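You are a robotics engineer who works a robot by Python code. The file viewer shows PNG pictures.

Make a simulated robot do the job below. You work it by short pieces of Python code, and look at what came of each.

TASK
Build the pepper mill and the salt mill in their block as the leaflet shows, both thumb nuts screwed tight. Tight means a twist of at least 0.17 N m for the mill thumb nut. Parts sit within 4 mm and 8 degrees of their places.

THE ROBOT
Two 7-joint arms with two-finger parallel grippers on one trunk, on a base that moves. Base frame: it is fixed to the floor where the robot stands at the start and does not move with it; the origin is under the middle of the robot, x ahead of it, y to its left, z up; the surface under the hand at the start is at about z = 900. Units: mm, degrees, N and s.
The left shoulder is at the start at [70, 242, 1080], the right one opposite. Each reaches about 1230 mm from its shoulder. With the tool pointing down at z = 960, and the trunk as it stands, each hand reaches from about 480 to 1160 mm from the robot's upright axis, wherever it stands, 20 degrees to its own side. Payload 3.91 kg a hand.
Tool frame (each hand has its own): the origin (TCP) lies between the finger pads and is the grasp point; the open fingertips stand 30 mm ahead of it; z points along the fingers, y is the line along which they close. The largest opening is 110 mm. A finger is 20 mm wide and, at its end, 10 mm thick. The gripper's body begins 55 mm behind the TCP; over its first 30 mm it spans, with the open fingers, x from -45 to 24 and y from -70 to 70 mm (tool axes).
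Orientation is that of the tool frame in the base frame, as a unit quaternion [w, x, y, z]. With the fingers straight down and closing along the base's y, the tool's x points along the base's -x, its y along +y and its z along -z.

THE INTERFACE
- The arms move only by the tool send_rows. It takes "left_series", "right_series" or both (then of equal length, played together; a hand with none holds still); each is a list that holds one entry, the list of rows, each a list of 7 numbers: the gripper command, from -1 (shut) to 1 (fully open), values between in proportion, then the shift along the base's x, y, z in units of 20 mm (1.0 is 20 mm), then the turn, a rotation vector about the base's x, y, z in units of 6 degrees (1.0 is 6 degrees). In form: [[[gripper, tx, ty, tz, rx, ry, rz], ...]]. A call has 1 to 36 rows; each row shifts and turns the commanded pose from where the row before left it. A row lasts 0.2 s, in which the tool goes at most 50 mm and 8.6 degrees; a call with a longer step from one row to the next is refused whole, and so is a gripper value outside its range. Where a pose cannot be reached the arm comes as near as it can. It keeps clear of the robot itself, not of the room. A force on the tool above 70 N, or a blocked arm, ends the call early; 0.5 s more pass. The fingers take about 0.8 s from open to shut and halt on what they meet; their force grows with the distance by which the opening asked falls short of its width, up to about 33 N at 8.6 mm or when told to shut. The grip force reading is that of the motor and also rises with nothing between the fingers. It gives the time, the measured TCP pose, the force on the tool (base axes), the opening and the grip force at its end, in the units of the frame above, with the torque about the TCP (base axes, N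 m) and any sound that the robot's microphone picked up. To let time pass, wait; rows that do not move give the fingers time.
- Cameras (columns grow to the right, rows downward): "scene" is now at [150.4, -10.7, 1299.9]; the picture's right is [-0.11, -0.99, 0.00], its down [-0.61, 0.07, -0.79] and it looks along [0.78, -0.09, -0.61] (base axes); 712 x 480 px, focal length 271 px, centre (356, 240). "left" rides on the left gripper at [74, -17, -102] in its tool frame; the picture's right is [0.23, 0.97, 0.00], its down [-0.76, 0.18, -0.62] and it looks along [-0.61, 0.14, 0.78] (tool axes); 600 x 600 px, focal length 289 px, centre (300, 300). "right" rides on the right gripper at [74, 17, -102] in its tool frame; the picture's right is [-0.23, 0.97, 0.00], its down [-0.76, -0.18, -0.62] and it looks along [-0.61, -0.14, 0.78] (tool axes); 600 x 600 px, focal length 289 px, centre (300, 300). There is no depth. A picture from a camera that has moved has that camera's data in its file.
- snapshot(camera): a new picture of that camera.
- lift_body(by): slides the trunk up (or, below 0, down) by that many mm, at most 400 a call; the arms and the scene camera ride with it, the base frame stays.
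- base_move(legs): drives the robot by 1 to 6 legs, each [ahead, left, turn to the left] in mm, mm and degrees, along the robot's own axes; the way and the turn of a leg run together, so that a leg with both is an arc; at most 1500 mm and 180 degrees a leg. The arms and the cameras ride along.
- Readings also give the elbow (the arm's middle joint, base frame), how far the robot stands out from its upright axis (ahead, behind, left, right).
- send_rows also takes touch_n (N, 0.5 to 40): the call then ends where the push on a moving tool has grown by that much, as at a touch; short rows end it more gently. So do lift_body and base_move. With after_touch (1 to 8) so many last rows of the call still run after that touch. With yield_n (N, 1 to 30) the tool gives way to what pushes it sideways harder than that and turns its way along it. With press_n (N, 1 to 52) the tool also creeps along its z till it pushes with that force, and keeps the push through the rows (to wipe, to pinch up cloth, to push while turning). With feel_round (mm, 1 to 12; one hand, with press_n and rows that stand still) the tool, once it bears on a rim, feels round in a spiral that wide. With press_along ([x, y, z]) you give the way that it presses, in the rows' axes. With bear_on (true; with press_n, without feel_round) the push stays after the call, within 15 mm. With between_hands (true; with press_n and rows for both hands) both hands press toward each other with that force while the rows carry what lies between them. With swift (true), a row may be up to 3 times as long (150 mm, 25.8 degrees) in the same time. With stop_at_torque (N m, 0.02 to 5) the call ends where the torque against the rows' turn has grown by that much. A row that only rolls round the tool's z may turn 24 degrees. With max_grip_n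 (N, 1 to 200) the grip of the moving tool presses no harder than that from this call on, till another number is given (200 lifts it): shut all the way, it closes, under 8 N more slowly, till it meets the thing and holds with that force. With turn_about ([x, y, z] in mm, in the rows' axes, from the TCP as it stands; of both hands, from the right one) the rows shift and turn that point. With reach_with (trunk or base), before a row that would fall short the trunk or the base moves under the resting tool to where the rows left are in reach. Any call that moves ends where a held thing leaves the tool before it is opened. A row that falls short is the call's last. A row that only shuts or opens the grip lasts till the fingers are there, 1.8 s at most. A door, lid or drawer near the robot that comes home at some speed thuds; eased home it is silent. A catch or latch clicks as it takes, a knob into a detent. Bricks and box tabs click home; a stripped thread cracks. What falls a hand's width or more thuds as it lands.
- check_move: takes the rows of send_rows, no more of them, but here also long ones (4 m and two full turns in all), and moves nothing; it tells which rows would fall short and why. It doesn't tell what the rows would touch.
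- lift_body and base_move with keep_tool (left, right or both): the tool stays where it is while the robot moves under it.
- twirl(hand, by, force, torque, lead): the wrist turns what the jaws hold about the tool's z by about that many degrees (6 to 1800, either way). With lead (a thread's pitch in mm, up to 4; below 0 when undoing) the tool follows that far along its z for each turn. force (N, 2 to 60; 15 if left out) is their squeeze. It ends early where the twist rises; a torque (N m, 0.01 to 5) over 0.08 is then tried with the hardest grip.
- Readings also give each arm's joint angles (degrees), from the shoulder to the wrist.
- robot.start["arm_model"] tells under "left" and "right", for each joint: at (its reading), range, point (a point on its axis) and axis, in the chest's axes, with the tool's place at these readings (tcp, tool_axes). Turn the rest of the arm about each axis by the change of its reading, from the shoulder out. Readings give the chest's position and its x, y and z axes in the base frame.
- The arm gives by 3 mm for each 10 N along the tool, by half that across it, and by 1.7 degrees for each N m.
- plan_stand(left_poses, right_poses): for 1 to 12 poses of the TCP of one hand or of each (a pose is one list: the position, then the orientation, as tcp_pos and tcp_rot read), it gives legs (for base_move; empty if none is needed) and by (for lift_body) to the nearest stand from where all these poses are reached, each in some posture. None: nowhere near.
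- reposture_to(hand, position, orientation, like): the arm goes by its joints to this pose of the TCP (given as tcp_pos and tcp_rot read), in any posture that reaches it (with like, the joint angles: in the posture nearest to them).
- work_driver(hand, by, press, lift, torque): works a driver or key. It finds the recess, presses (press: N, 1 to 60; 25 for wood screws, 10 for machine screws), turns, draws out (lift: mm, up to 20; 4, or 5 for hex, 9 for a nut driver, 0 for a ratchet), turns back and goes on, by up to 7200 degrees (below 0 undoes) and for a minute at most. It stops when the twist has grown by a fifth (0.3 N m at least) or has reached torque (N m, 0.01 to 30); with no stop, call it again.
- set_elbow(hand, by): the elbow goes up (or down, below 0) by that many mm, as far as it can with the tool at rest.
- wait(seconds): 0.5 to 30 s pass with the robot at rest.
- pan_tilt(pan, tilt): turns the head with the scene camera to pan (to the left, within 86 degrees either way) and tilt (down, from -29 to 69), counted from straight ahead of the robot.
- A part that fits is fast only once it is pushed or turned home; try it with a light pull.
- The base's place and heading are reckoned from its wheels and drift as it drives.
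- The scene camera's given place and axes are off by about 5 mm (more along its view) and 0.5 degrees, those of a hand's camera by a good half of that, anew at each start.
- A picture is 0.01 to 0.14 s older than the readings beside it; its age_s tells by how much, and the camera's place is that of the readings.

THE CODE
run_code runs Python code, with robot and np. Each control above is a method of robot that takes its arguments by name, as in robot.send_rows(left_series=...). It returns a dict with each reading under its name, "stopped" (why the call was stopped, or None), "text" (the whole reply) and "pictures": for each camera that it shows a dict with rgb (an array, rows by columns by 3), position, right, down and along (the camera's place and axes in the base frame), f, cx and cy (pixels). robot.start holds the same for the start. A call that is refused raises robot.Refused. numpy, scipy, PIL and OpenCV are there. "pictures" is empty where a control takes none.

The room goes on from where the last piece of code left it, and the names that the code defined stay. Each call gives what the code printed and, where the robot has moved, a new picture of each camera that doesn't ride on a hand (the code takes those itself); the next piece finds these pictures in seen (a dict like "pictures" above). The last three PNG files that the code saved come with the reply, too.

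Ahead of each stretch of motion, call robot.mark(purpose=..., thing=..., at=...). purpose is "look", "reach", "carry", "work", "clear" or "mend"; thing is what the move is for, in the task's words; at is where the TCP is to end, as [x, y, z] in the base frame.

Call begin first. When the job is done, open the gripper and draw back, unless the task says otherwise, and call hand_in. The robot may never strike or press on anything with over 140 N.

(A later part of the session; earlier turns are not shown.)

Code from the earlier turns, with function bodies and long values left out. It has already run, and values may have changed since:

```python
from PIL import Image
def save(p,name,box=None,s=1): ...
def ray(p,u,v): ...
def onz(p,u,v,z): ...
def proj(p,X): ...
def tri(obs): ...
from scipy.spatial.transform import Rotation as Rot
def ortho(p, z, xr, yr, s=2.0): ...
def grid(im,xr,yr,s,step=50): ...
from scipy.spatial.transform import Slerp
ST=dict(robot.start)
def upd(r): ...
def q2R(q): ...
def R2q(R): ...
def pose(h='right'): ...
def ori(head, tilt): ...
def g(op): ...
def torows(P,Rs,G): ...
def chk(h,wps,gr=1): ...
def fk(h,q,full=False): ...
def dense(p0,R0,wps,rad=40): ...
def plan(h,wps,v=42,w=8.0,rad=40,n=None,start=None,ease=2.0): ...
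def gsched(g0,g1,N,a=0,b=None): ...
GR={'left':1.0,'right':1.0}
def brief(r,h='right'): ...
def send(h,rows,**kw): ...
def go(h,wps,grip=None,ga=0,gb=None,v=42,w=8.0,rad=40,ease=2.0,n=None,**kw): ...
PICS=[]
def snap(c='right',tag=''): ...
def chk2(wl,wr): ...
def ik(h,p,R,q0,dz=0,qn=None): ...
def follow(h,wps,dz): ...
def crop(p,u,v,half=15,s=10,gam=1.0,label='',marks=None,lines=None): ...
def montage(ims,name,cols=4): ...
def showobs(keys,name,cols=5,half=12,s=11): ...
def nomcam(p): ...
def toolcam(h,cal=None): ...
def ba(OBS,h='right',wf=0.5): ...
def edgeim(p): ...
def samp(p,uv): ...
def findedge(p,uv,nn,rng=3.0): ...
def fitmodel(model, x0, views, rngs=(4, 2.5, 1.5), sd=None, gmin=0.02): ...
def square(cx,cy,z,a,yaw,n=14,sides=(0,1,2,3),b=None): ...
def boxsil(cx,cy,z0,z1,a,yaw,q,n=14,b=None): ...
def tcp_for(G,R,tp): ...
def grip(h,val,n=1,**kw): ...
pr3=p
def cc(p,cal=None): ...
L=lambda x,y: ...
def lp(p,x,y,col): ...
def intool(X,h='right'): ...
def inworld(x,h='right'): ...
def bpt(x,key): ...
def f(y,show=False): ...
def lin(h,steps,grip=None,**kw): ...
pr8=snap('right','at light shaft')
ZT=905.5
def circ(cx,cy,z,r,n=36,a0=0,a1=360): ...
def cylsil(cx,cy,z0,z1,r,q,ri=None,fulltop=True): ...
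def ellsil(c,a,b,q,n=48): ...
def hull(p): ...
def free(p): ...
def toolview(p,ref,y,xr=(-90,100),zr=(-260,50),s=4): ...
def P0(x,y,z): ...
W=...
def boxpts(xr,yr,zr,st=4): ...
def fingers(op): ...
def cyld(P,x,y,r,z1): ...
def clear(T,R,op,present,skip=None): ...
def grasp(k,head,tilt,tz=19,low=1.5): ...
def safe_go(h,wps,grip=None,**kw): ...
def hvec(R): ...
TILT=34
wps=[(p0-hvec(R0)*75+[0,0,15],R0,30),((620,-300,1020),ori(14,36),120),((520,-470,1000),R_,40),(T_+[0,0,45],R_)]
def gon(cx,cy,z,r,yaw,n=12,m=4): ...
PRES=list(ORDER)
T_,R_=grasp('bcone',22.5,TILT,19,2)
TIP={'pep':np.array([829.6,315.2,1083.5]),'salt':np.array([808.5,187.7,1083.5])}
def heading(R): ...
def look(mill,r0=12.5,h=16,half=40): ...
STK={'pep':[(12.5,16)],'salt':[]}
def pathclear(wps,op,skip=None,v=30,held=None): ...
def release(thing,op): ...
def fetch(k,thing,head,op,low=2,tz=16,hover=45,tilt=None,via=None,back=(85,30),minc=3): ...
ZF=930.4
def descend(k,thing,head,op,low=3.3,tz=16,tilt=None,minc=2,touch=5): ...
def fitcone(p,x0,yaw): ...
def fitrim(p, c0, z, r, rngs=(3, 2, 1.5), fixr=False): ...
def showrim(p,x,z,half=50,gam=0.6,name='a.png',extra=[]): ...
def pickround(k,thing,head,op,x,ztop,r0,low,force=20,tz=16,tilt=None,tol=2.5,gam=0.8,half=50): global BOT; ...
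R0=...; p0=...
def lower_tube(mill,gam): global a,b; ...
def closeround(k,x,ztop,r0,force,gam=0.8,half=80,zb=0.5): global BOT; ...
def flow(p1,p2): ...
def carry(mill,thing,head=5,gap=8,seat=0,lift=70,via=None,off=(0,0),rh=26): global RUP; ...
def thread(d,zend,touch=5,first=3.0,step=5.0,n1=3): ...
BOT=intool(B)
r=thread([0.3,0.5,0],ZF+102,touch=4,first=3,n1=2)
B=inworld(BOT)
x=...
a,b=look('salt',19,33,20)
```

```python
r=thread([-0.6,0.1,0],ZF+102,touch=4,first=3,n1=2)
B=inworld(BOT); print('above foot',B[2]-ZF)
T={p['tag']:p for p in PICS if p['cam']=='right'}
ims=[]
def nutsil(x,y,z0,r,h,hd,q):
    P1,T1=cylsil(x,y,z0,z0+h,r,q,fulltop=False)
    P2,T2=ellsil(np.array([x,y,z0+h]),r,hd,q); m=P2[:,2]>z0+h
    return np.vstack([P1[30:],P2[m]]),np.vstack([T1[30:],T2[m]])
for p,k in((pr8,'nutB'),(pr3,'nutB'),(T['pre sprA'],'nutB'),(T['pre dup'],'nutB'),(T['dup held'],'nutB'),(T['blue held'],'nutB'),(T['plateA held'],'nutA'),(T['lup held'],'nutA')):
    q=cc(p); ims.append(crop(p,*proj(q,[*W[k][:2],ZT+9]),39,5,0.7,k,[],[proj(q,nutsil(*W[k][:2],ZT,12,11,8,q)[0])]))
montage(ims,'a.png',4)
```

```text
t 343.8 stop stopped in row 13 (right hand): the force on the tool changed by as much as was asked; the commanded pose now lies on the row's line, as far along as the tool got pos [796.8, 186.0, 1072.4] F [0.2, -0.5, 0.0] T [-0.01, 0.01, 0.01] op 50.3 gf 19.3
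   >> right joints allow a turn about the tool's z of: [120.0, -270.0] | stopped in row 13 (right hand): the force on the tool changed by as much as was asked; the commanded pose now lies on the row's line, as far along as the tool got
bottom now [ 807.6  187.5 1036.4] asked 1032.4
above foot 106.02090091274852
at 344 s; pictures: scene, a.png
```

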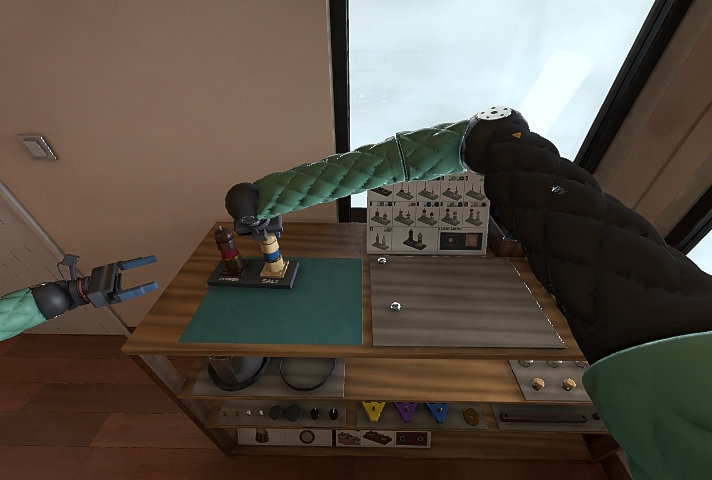

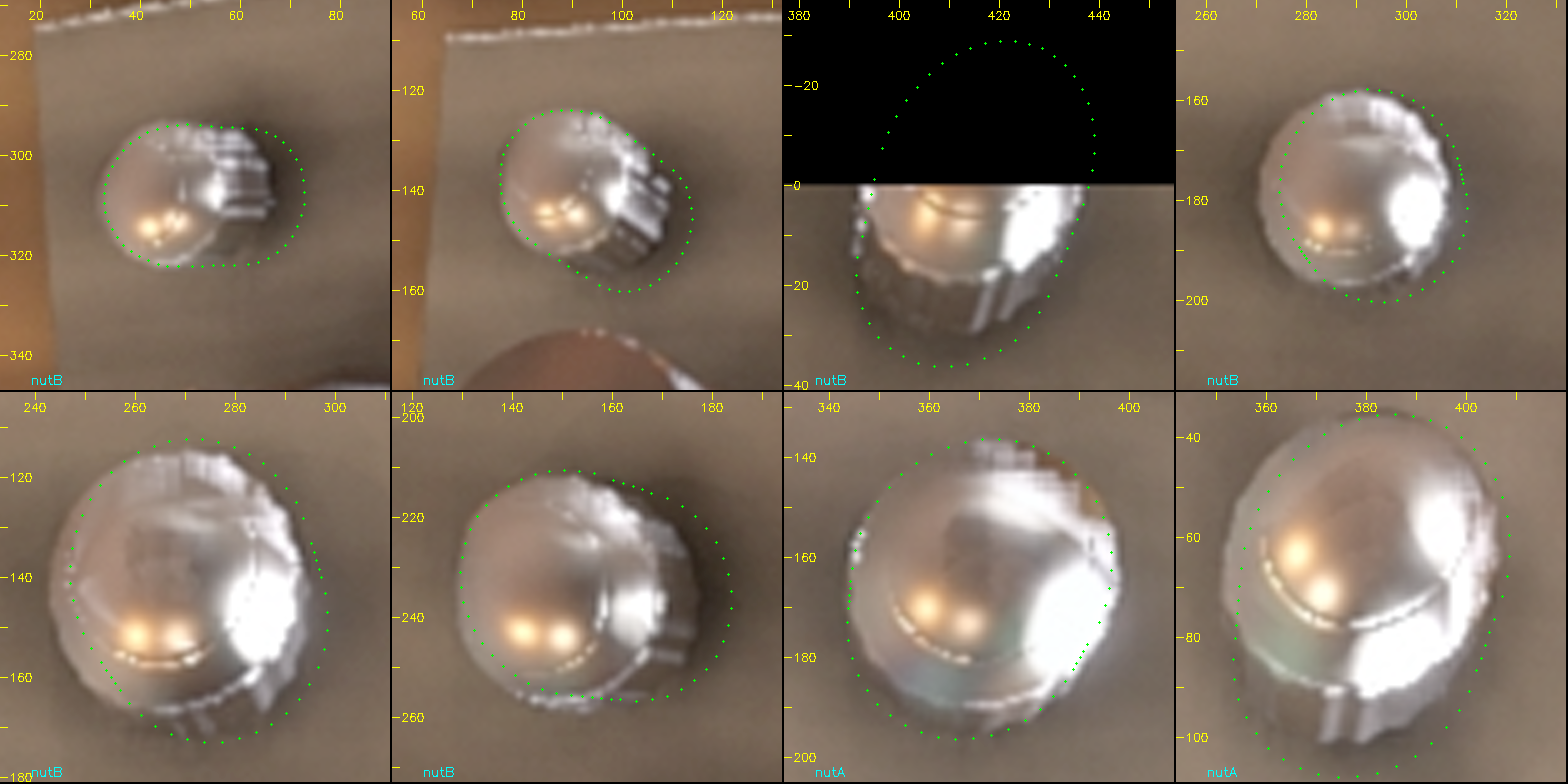

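```python
for k,vs in(('nutB',[pr8,pr3,T['pre dup'],T['dup held'],T['blue held']]),('nutA',[T['plateA held'],T['lup held'],T['pre plateA']])):
    x,e,E=fitmodel(lambda x,q:nutsil(x[0],x[1],ZT+x[5],x[2],x[3],x[4],q),W[k][:2]+[12,8,8,1],[(v,free(v)) for v in vs],rngs=(6,4,2.5),sd=[9,9,0.3,2,2,1]); print(k,x.round(1),e); W[k][:2]=x[:2]
STK['salt']=[(26,49),(26.5,142)]
release('salt mill head',68)
p0,R0=pose(); R_=ori(140,0); T_=np.array([*W['nutB'][:2],ZT+4.5+30]); H=T_+[0,0,42]
wps=[(p0-hvec(R0)*85+[0,-5,5],ori(8,30),35),((720,0,1050),ori(80,12),100),(H+[-15,15,22],ori(130,0),25),(H,R_)]
print(pathclear(wps,68,'nutB'),clear(T_,R_,44,PRES,'nutB'))
robot.mark(purpose='reach',thing='pepper mill thumb nut',at=T_.round(1).tolist())
r=safe_go('right',wps,g(44),v=45,w=8.2,ease=2.5,ga=6); print('aim',H.round(1),ST['right_joint angles'],ST['right_tcp_rot'])
p=snap('right','pre nutB'); q=cc(p)
Image.fromarray(crop(p,*proj(q,[*W['nutB'][:2],ZT+9]),40,10,0.8,'',[],[proj(q,nutsil(*W['nutB'][:2],ZT+1,12,8,8,q)[0])])).save('a.png')
b=snap('left'); save(b,'c.png',(200,30,420,280),4)
```

```text
Traceback (most recent call last):
  File "code78", line 3, in <module>
    x,e,E=fitmodel(lambda x,q:nutsil(x[0],x[1],ZT+x[5],x[2],x[3],x[4],q),W[k][:2]+[12,8,8,1],[(v,free(v)) for v in vs],rngs=(6,4,2.5),sd=[9,9,0.3,2,2,1]); print(k,x.round(1),e); W[k][:2]=x[:2]
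          ~~~~~~~~^^^^^^^^^^^^^^^^^^^^^^^^^^^^^^^^^^^^^^^^^^^^^^^^^^^^^^^^^^^^^^^^^^^^^^^^^^^^^^^^^^^^^^^^^^^^^^^^^^^^^^^^^^^^^^^^^^^^^^^^^^^^^^^^^^^^^^^
  File "code13", line 31, in fitmodel
    s=least_squares(f,x,loss='cauchy',f_scale=0.4); x=s.x
  File "code13", line 28, in f
    res=[(((proj(q,model(y,q)[0])-e)*nn).sum(1)*w)[m] for q,e,nn,m,w in D]
            ~~~~~~~~~~~~~~~~~~~~~^~
ValueError: operands could not be broadcast together with shapes (53,2) (52,2)
at 344 s; pictures: none, as the robot has not moved
```

```python
def nutsil(x,y,z0,r,h,hd,q):
    P1,T1=cylsil(x,y,z0,z0+h,r,q,fulltop=False)
    P2,T2=ellsil(np.array([x,y,z0+h]),r,hd,q,96); k=int(np.argmax(P2[:,2])); 
    c=np.array([x,y,z0+h]); S=np.array([r,r,hd]); o=(np.array(q['position'])-c)/S; D=np.linalg.norm(o); w=o/D
    u=np.cross(w,[0,0,1.]);u/=np.linalg.norm(u);v=np.cross(u,w); t=np.linspace(0.1,np.pi-0.1,22)[:,None]; rr=np.sqrt(1-1/D**2)
    return np.vstack([P1[30:],c+S*(w/D+rr*(np.cos(t)*u+np.sin(t)*v))]),np.vstack([T1[30:],S*(-np.sin(t)*u+np.cos(t)*v)])
for k,vs in(('nutB',[pr8,pr3,T['pre dup'],T['dup held'],T['blue held']]),('nutA',[T['plateA held'],T['lup held'],T['pre plateA']])):
    x,e,E=fitmodel(lambda x,q:nutsil(x[0],x[1],ZT+x[5],x[2],x[3],x[4],q),W[k][:2]+[12,8,8,1],[(v,free(v)) for v in vs],rngs=(6,4,2.5),sd=[9,9,0.3,2,2,1]); print(k,x.round(1),e)
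    assert np.hypot(*(x[:2]-W[k][:2]))<6; W[k][:2]=x[:2]
STK['salt']=[(26,49),(26.5,142)]
release('salt mill head',68)
p0,R0=pose(); R_=ori(140,0); T_=np.array([*W['nutB'][:2],ZT+4.5+30]); H=T_+[0,0,42]
wps=[(p0-hvec(R0)*85+[0,-5,5],ori(8,30),35),((720,0,1050),ori(80,12),100),(H+[-15,15,22],ori(130,0),25),(H,R_)]
c1=pathclear(wps,68,'nutB'); print(c1,clear(T_,R_,44,PRES,'nutB')); assert c1[0][1]>3
robot.mark(purpose='reach',thing='pepper mill thumb nut',at=T_.round(1).tolist())
r=safe_go('right',wps,g(44),v=45,w=8.2,ease=2.5,ga=6); print('aim',H.round(1),ST['right_joint angles'],ST['right_tcp_rot'])
p=snap('right','pre nutB'); q=cc(p)
Image.fromarray(crop(p,*proj(q,[*W['nutB'][:2],ZT+9]),40,10,0.8,'',[],[proj(q,nutsil(*W['nutB'][:2],ZT+1,12,8,8,q)[0])])).save('a.png')
b=snap('left'); save(b,'c.png',(200,30,420,280),4)
```

```text
nutB [ 816.  -161.9   12.2    4.5    8.5    4.4] 0.7120440383049185
nutA [ 619.8 -165.1   11.6    6.6    1.7    8.7] 0.6309247340092188
t 344.6 stop None pos [796.2, 185.3, 1073.0] F [0.3, -0.4, -0.3] T [-0.04, 0.02, -0.01] op 68.4 gf 0.1
   >> right joints allow a turn about the tool's z of: [120.0, -270.0]
[('salt stack', 7.2), ('salt rod', 30.7), ('leaflet', 40.7), ('pep stack', 57.6), ('pep rod', 81.0)] (np.float64(28.542876192597113), 'leaflet')
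t 349.5 stop None pos [815.3, -163.6, 981.7] F [-0.9, -1.1, -1.1] T [0.02, 0.0, 0.02] op 48.9 gf 0.1
   >> right joints allow a turn about the tool's z of: [260.0, -80.0]
aim [ 816.  -161.9  982. ] [96.5, 37.3, -112.7, 96.2, -87.2, 70.7, -83.0] [0.0, 0.338, 0.941, -0.003]
at 349 s; pictures: scene, a.png, c.png
```

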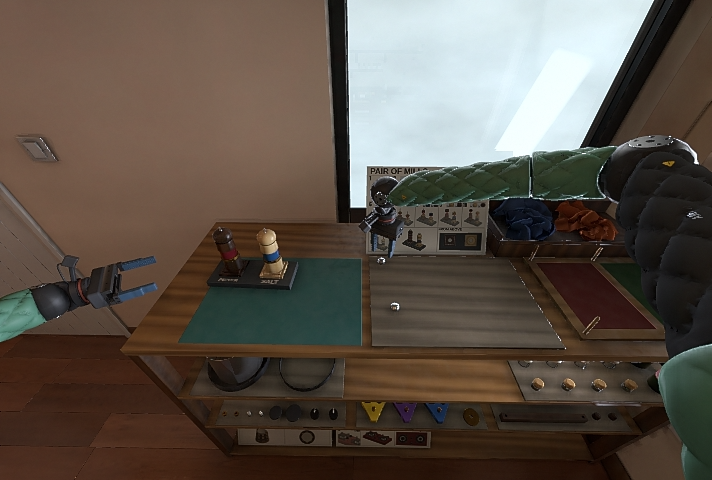

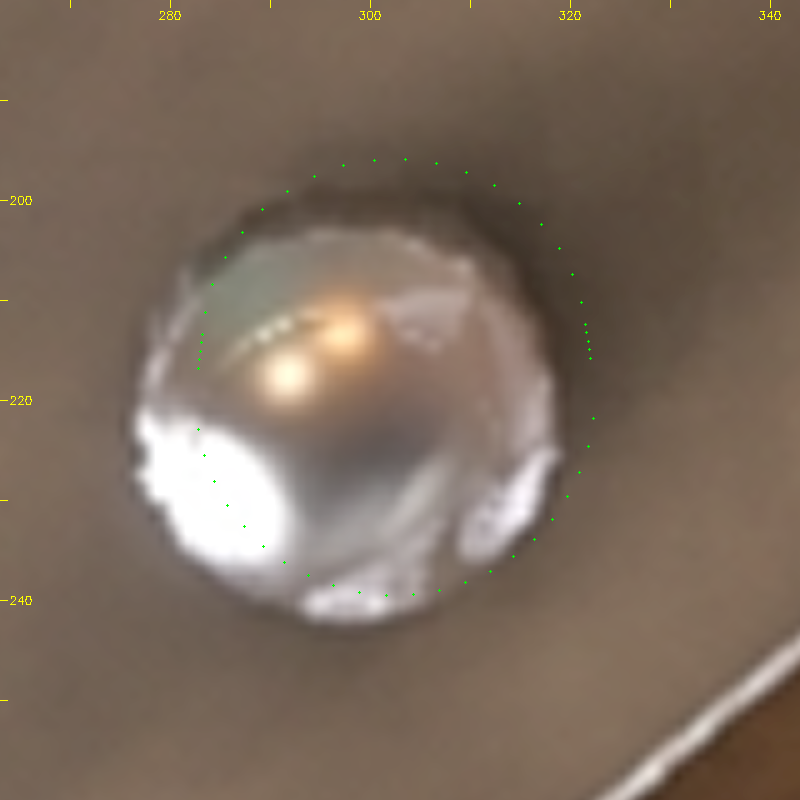

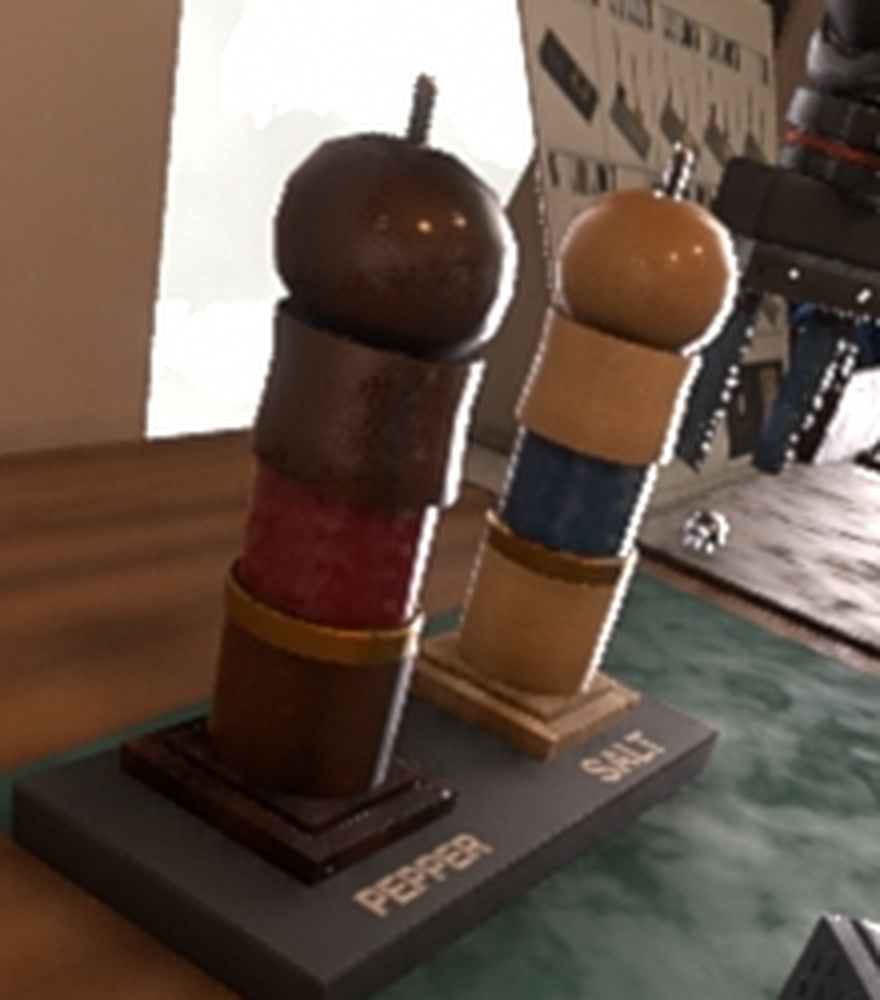

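```python
HN=7.5
c0=onz(q,297.8,222.5,ZT+HN); print(c0.round(1)); W['nutB'][:2]=c0[:2]
def nutdown(c0,head,thing):
    R_=ori(head,0); T_=np.array([c0[0],c0[1],ZT+30])
    robot.mark(purpose='reach',thing=thing,at=(T_+[0,0,4.5]).round(1).tolist())
    z=pose()[0][2]-T_[2]
    P,Q=plan('right',[(T_+[0,0,z*0.6],R_,8),(T_,R_)],v=7,w=3,ease=1.0)
    rows=torows(P,Q,gsched(GR['right'],g(38),len(P)-1))+[[g(38),0,0,1.5/20,0,0,0]]
    return send('right',rows,touch_n=3,after_touch=1)
r=nutdown(c0,144,'pepper mill thumb nut')
p=snap('right','at nutB'); q=cc(p); print('tips',inworld([0,0,30]).round(1),'nut',intool(c0).round(1))
def shownut(p,c,name='a.png'):
    q=cc(p); im=crop(p,*proj(q,c),40,10,0.8,p['tag'],[proj(q,c)],[proj(q,circ(*c,12.4,48)[0]),proj(q,circ(c[0],c[1],c[2]-HN+0.5,12.4,48)[0])])
    if name: Image.fromarray(im).save(name)
    return im
shownut(p,inworld([0,0,intool(c0)[2]]))
```

```text
[ 814.9 -165.2  913. ]
t 352.3 stop stopped in row 9 (right hand): the force on the tool changed by as much as was asked; the commanded pose now lies on the row's line, as far along as the tool got pos [816.4, -165.7, 938.5] F [-0.2, -0.3, 0.3] T [-0.03, 0.0, -0.01] op 37.6 gf 0.0
   >> right joints allow a turn about the tool's z of: [260.0, -80.0] | stopped in row 9 (right hand): the force on the tool changed by as much as was asked; the commanded pose now lies on the row's line, as far along as the tool got
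tips [ 816.4 -165.6  908.5] nut [ 1.5 -0.5 25.5]
at 352 s; pictures: scene, a.png
```

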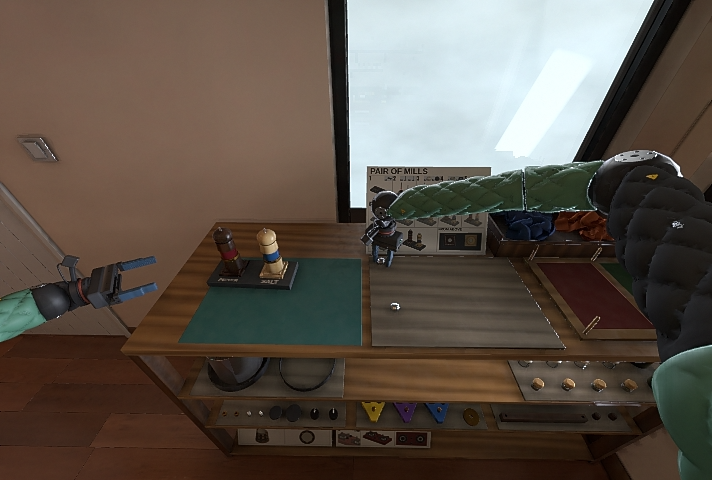

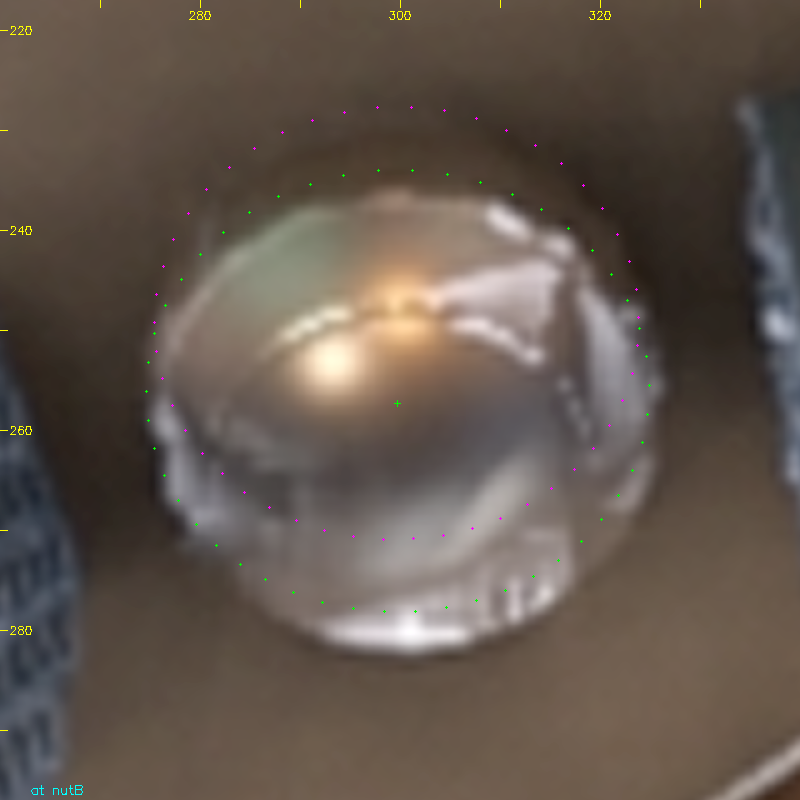

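```python
r=send('right',[[-1,0,0,0,0,0,0]],max_grip_n=25)
p=snap('right','nutB held'); i0=shownut(p,inworld([0,0,24.5]),'c.png')
assert 21<ST['right_opening']<26.5
PRES.remove('nutB'); BOT=np.array([-0.5,0,31.5])
def carrynut(mill,thing,head=190,gap=9,lift=80,via=None):
    p0,R0=pose(); R_=ori(head,0); sl=Slerp([0,1],Rot.concatenate([R0,R_]))
    T_=tcp_for(TIP[mill]+[0,0,gap],R_,BOT)
    wps=[(p0+[-10,0,lift],R0,40)]+[(v,sl(0.5),100) for v in(via or [])]
    wps+=[(T_+[-45,-150,28],R_,80),(T_+[-10,-25,22],R_,25),(T_,R_)] if mill=='pep' else [(T_+[-15,-45,22],R_,35),(T_,R_)]
    c1=pathclear(wps,ST['right_opening'],held=circ(0,0,0,12.5)[0]+BOT); print('path',c1)
    if c1[0][1]<8: raise RuntimeError('tight')
    robot.mark(purpose='carry',thing=thing,at=tcp_for(TIP[mill],R_,BOT).round(1).tolist())
    r=safe_go('right',wps,v=42,ease=3.5)
    print('aim',T_.round(1),'bottom-tip',(inworld(BOT)-TIP[mill]).round(1),'axis',np.degrees(pose()[1].apply([0,0,1])[:2]).round(2),ST['right_joint angles'])
def looknut(mill):
    a=snap('right','nut over '+mill); b=snap('left','nut over '+mill); B=inworld(BOT); qa=cc(a); qb=cc(b); t=TIP[mill]
    i1=crop(a,*proj(qa,t-[0,0,15]),57,7,0.6,'right',[proj(qa,t),proj(qa,t-[0,0,11])],[proj(qa,circ(*B,12.4)[0]),proj(qa,ellsil(np.array([t[0],t[1],ZF+108+13]),26.8,21.5,qa)[0])])
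    i2=crop(b,*proj(qb,B-[0,0,5]),33,12,0.6,'left',[proj(qb,t),proj(qb,B)],[proj(qb,circ(*B,12.4)[0])])
    montage([i1,i2],'a.png',2); return a,b
TIP['pep'][:2]=[830.0,315.3]
carrynut('pep','pepper mill thumb nut')
a,b=looknut('pep'); save(a,'b.png',(0,0,600,380),2)
```

```text
t 353.3 stop None pos [816.2, -165.7, 938.4] F [-0.6, -1.0, 0.9] T [0.0, -0.02, -0.02] op 23.3 gf 21.6
   >> right joints allow a turn about the tool's z of: [260.0, -80.0]
path [('pep rod', 13.1), ('pep stack', 20.1), ('salt rod', 31.1), ('leaflet', 34.4), ('salt stack', 35.5)]
t 357.3 stop None pos [829.3, 316.3, 1123.5] F [1.2, 0.1, -0.6] T [0.02, -0.02, -0.03] op 23.2 gf 22.2
   >> right joints allow a turn about the tool's z of: [310.0, -40.0]
aim [ 829.5  315.2 1124. ] bottom-tip [-0.1  1.2  8.5] axis [0.21 0.25] [98.2, -6.9, -100.6, 62.8, -77.8, 82.7, -122.0]
at 357 s; pictures: scene, c.png, a.png, b.png
```

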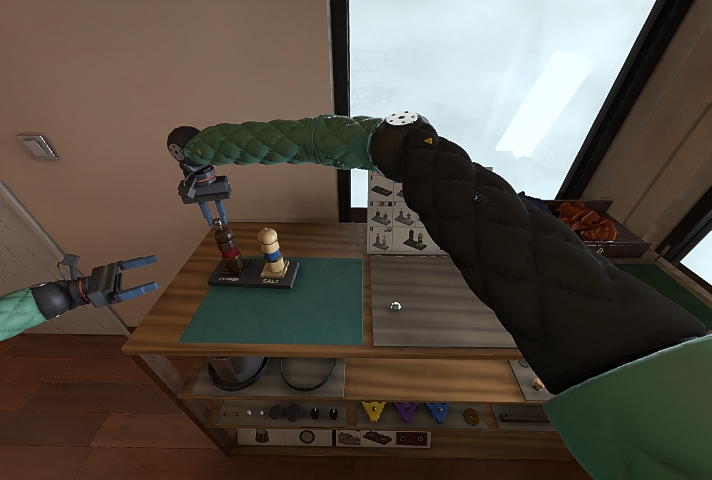

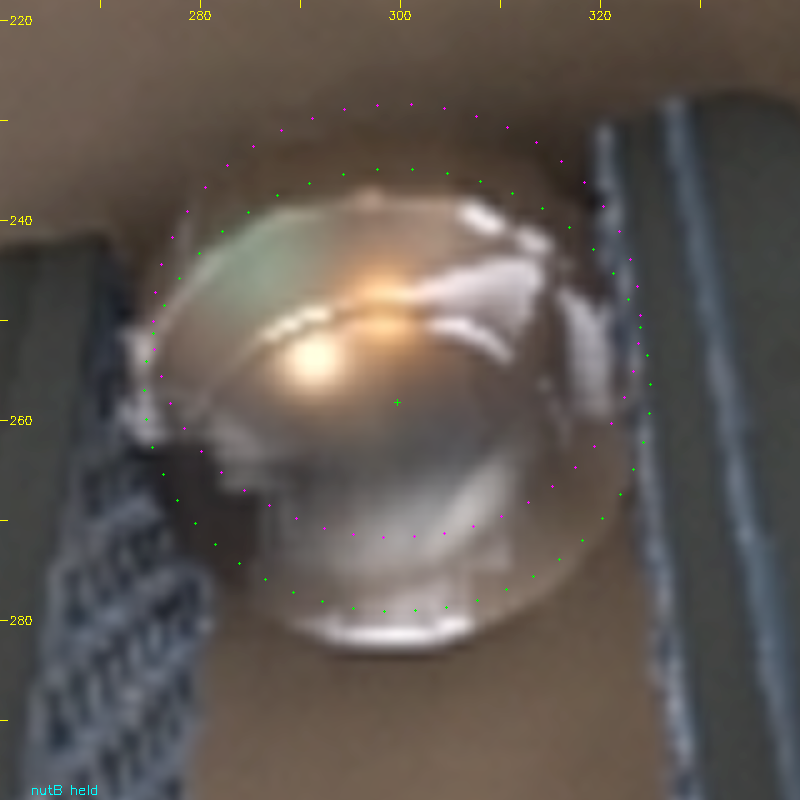

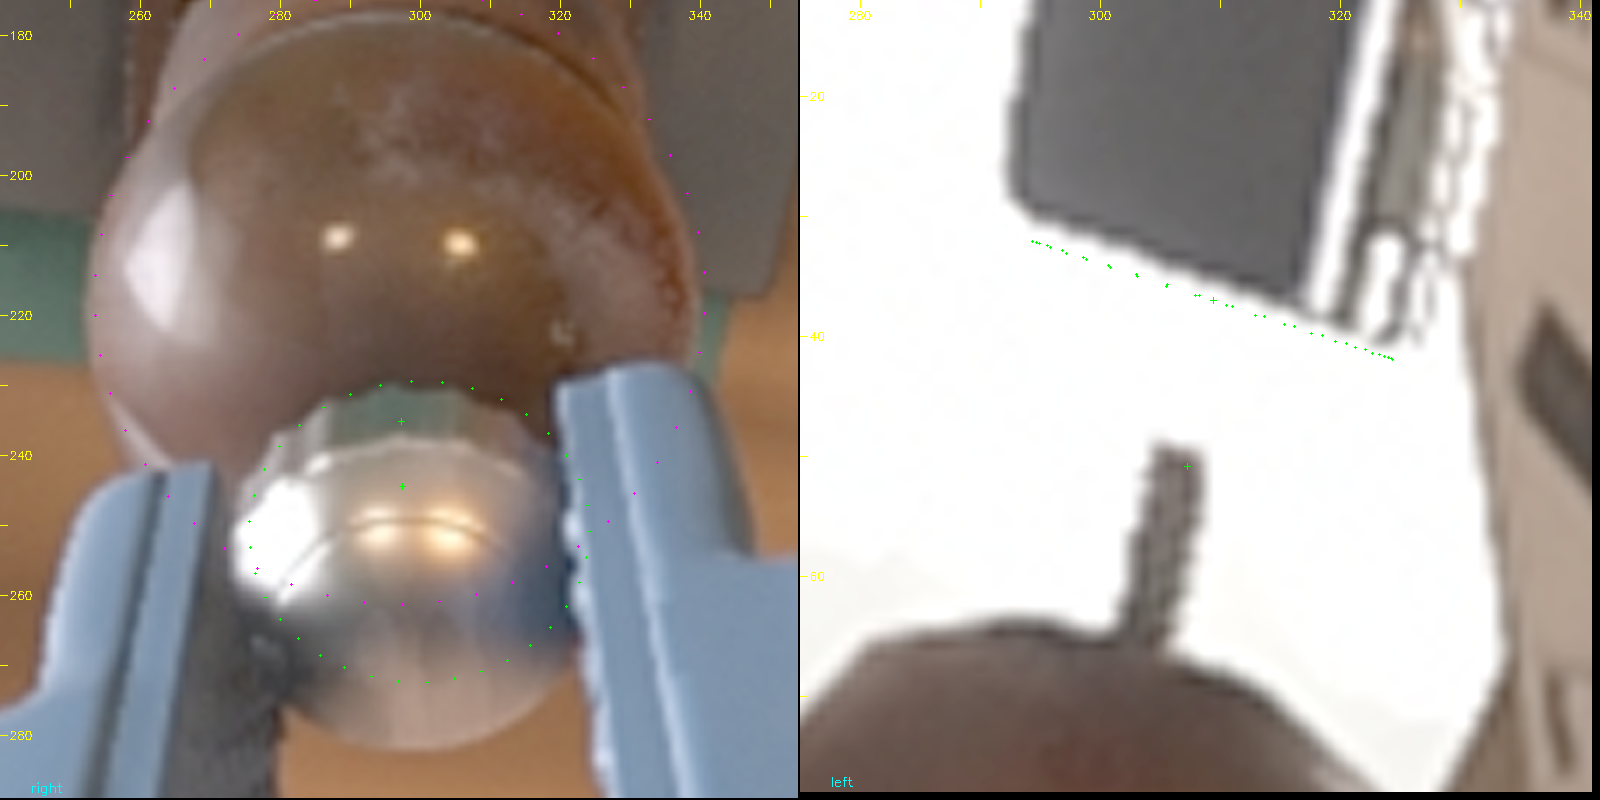

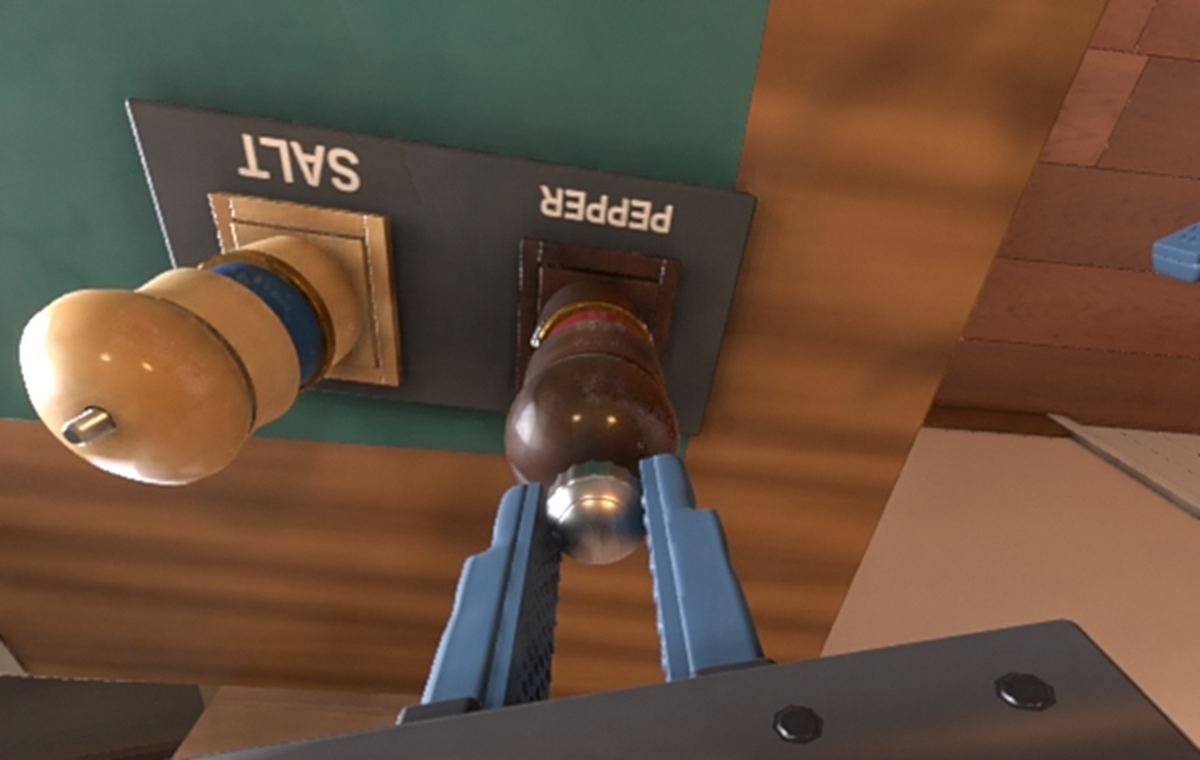

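```python
qb=cc(b); qa=cc(a); h=ST['right_opening']/2
fp=[inworld([x_,y_,30]) for x_ in(-10,10) for y_ in(h,h+10,-h,-h-10)]
print([proj(qb,f_).round(1).tolist() for f_ in fp]); print(proj(qb,inworld([0,0,30])).round(1),proj(qb,TIP['pep']).round(1))
i1=crop(b,308,42,25,16,0.8,'',[proj(qb,f_) for f_ in fp]+[proj(qb,TIP['pep'])])
uv=proj(qa,TIP['salt']); i2=crop(a,*uv,25,16,0.8,'',[uv])
montage([i1,i2],'a.png',2); print(uv)
```

```text
[[294.8, 29.3], [291.2, 27.9], [302.4, 32.3], [305.3, 33.4], [319.4, 37.5], [316.6, 36.3], [325.1, 39.8], [327.4, 40.8]]
[310.5  34.8] [307.3  50.9]
[ 33.72129953 215.73255077]
at 357 s; pictures: a.png
```

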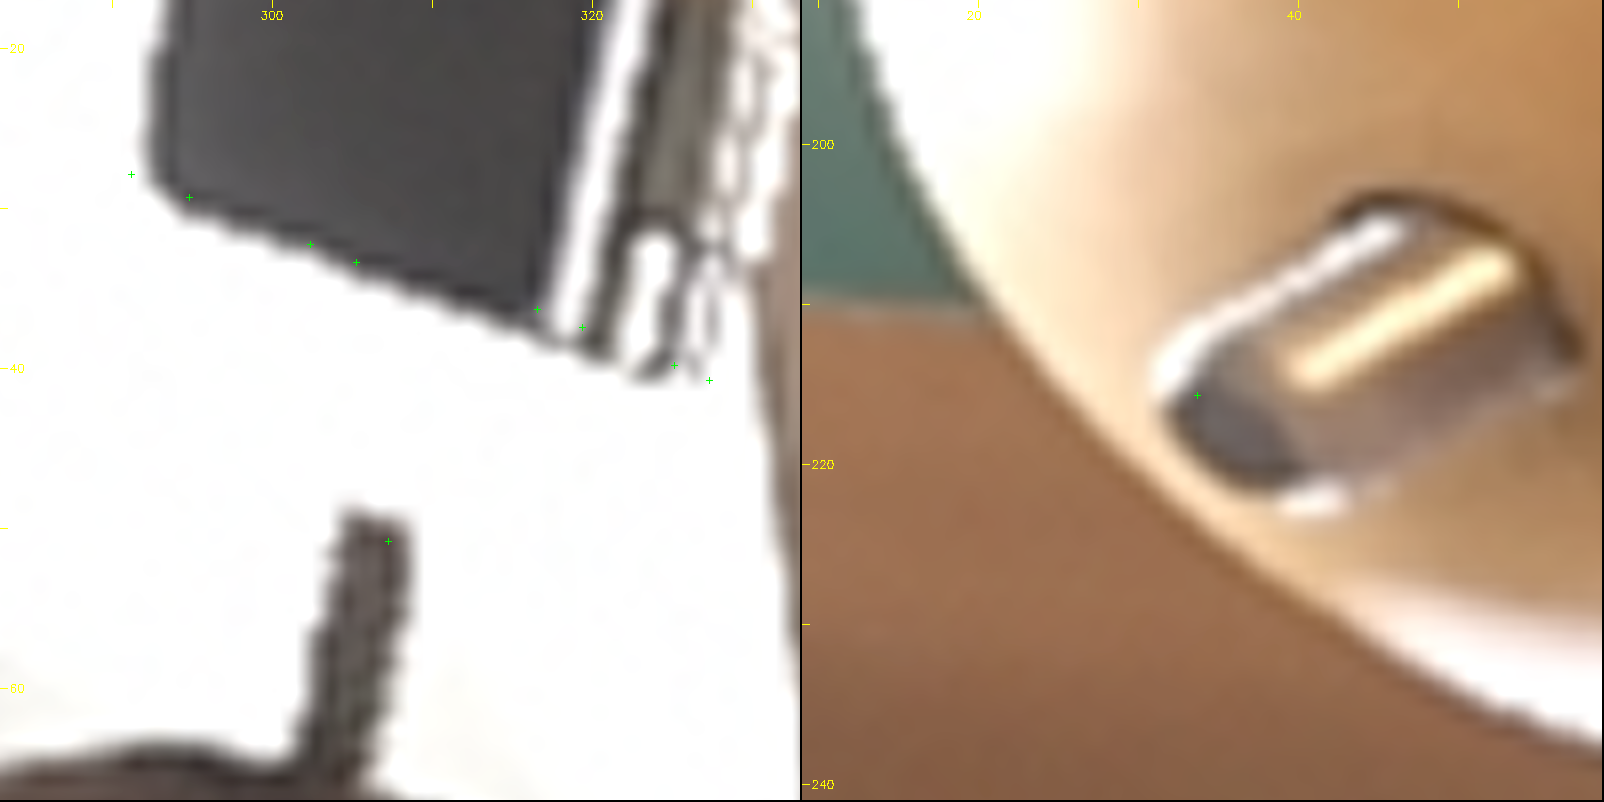

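```python
r=lin('right',[((1.5,-1.0,-3),3),((0,0,-14),7)],touch_n=3)
print('bottom-tip',(inworld(BOT)-TIP['pep']).round(1))
a,b=looknut('pep')
```

```text
t 360.0 stop stopped in row 10 (right hand): the force on the tool changed by as much as was asked; the commanded pose now lies on the row's line, as far along as the tool got pos [830.9, 315.5, 1106.4] F [1.2, -0.6, -0.4] T [-0.05, -0.03, -0.02] op 23.2 gf 22.0
   >> right joints allow a turn about the tool's z of: [310.0, -40.0] | stopped in row 10 (right hand): the force on the tool changed by as much as was asked; the commanded pose now lies on the row's line, as far along as the tool got
bottom-tip [ 1.4  0.4 -8.6]
at 360 s; pictures: scene, a.png
```

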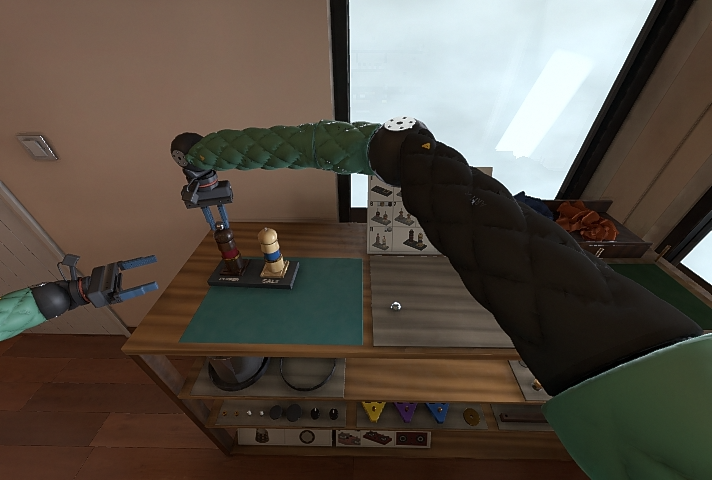

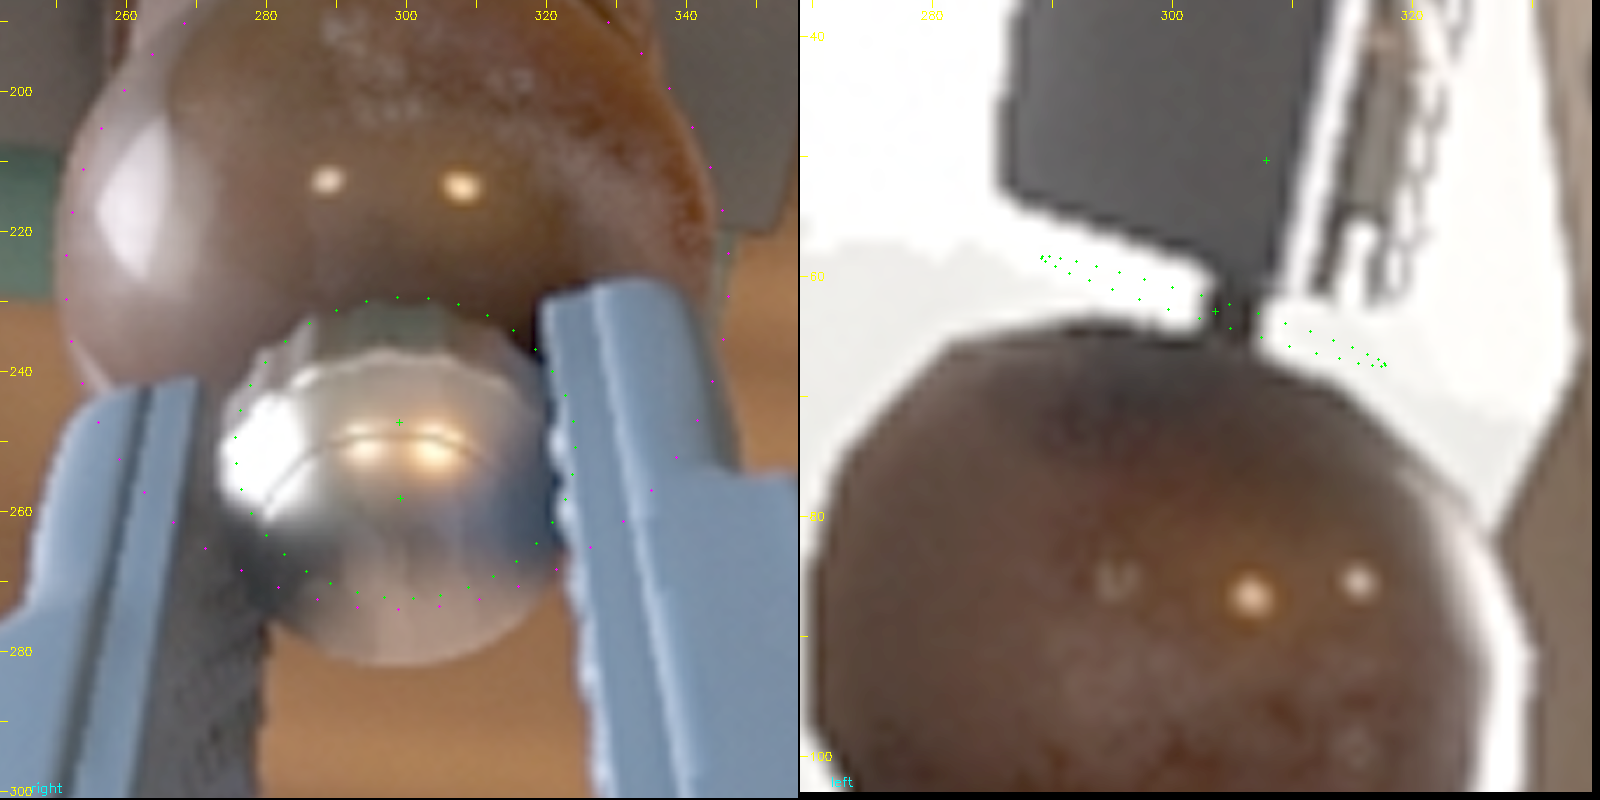

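```python
robot.mark(purpose='work',thing='pepper mill thumb nut',at=(pose()[0]-[0,0,3]).round(1).tolist())
z=pose()[1].apply([0,0,1.]); z0=pose()[0][2]
rows=[[-1.0,0,0,0]+[float(v) for v in z*an/6] for an in [8,16]+[22]*10+[16,8]]
r=send('right',rows,press_n=3,stop_at_torque=0.15,max_grip_n=200)
print(r['text']); print('sank',z0-pose()[0][2])
b=snap('left','first stroke'); a=snap('right','first stroke')
montage([crop(b,303,60,33,12,0.6),crop(a,300,250,57,7,0.6)],'a.png',2)
```

```text
t 364.0 stop None pos [830.8, 316.8, 1106.1] F [-1.1, 0.6, 1.0] T [-0.07, 0.02, 0.03] op 22.7 gf 30.4
   >> right joints allow a turn about the tool's z of: [40.0, -310.0]
clock: 364.0
left_tcp_pos: [728.1, 505.9, 1013.4]
left_tcp_rot: [0.37, 0.614, -0.391, 0.577]
left_wrist_force: [0.1, -0.4, 0.0]
left_torque: [0.0, 0.01, 0.01]
left_opening: 109.8
left_gripper_force: 0.1
left_joint angles: [47.6, 78.6, -69.7, 94.4, 3.1, 50.6, -114.4]
left_elbow: [182.2, 763.8, 1217.9]
right_tcp_pos: [830.8, 316.8, 1106.1]
right_tcp_rot: [0.002, 0.778, -0.629, 0.0]
right_wrist_force: [-1.1, 0.6, 1.0]
right_torque: [-0.07, 0.02, 0.03]
right_opening: 22.7
right_gripper_force: 30.4
right_joint angles: [106.6, -10.7, -117.2, 61.8, -60.3, 72.6, 141.9]
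right_elbow: [578.8, -107.7, 1438.0]
right joints allow a turn about the tool's z of: [40.0, -310.0]
trunk travel left (down, up): [-748.0, 192.0]
robot x, y, heading: [-0.8, 4.4, -0.1]
stands out: [892.0, 270.0, 851.0, 314.0]
chest position: [12.3, 8.1, 1301.4]
chest axes: [[1.0, -0.0001, -0.009], [0.0, 1.0, -0.0067], [0.009, 0.0067, 0.9999]]
head pan, tilt: [-6.4, 37.4]
sank 0.3000000000001819
at 364 s; pictures: scene, a.png
```

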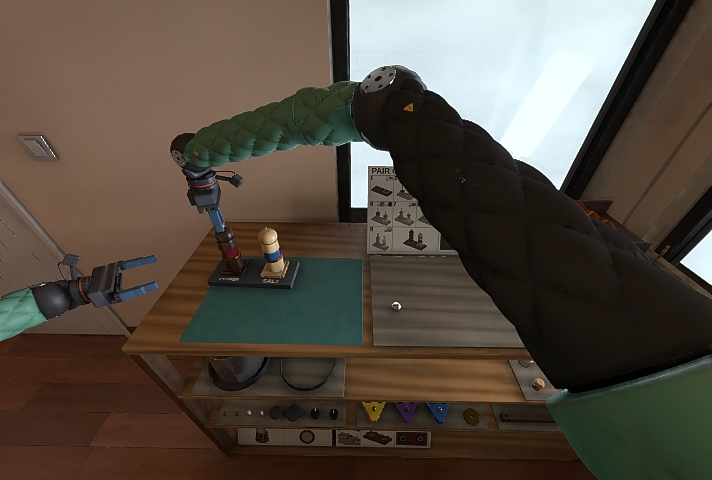

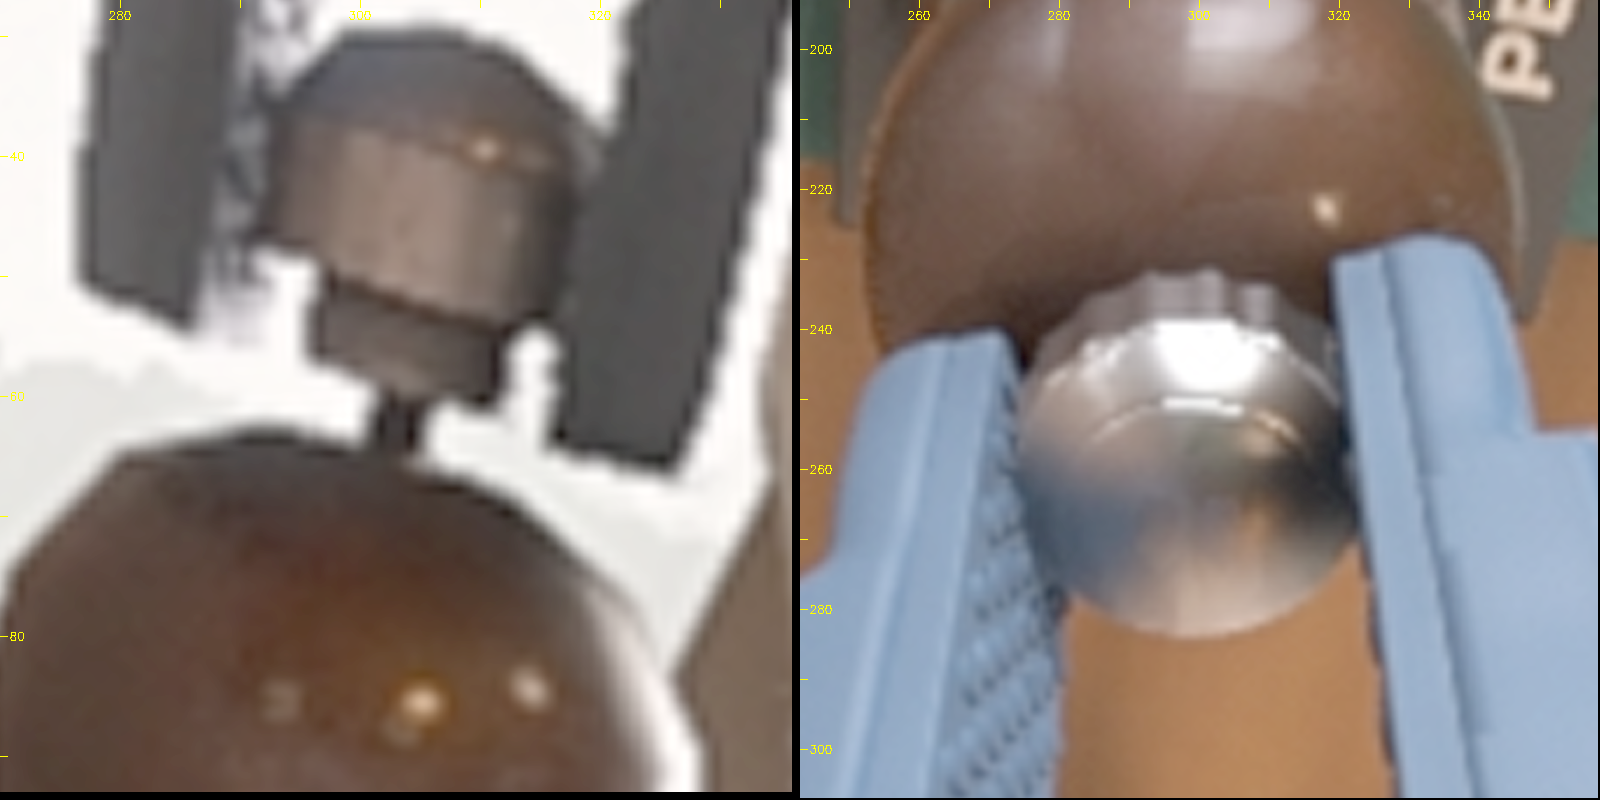

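```python
print(pose('right'), GR)
b=snap('left','n0')
montage([crop(b,303,60,33,12,0.6)],'c.png',1)
```

```text
(array([ 830.8,  316.8, 1106.1]), Rotation.from_matrix(array([[ 0.20945242, -0.97781561, -0.00251366],
                            [-0.97781561, -0.20944443, -0.00310911],
                            [ 0.00251366,  0.00310911, -0.99999201]]))) {'left': 1.0, 'right': -1.0}
at 364 s; pictures: c.png
```

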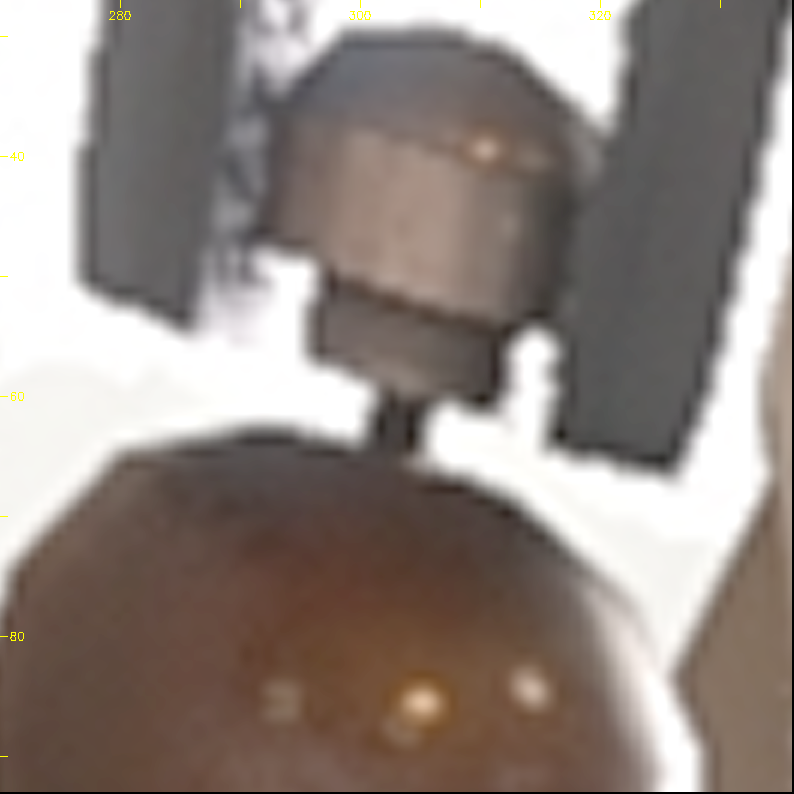

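```python
robot.mark(purpose='work',thing='pepper mill thumb nut',at=[830.8,316.8,1103.3])
r=upd(robot.twirl(hand='right',by=400,force=15,torque=0.22,lead=1))
brief(r); print(ST['right_joint angles'])
GR['right']=g(ST['right_opening'])
b2=snap('left','n1')
montage([crop(b,303,60,33,10,0.6),crop(b2,303,60,33,10,0.6)],'c.png',2)
```

```text
t 395.6 stop None pos [829.2, 315.6, 1108.1] F [-0.4, 0.1, -0.6] T [-0.01, 0.04, 0.01] op 35.7 gf 0.0
   >> fingers rolled: 400.0 | strokes: 4
[96.7, -6.9, -100.2, 62.7, -79.7, 82.6, 6.6]
at 396 s; pictures: scene, c.png
```

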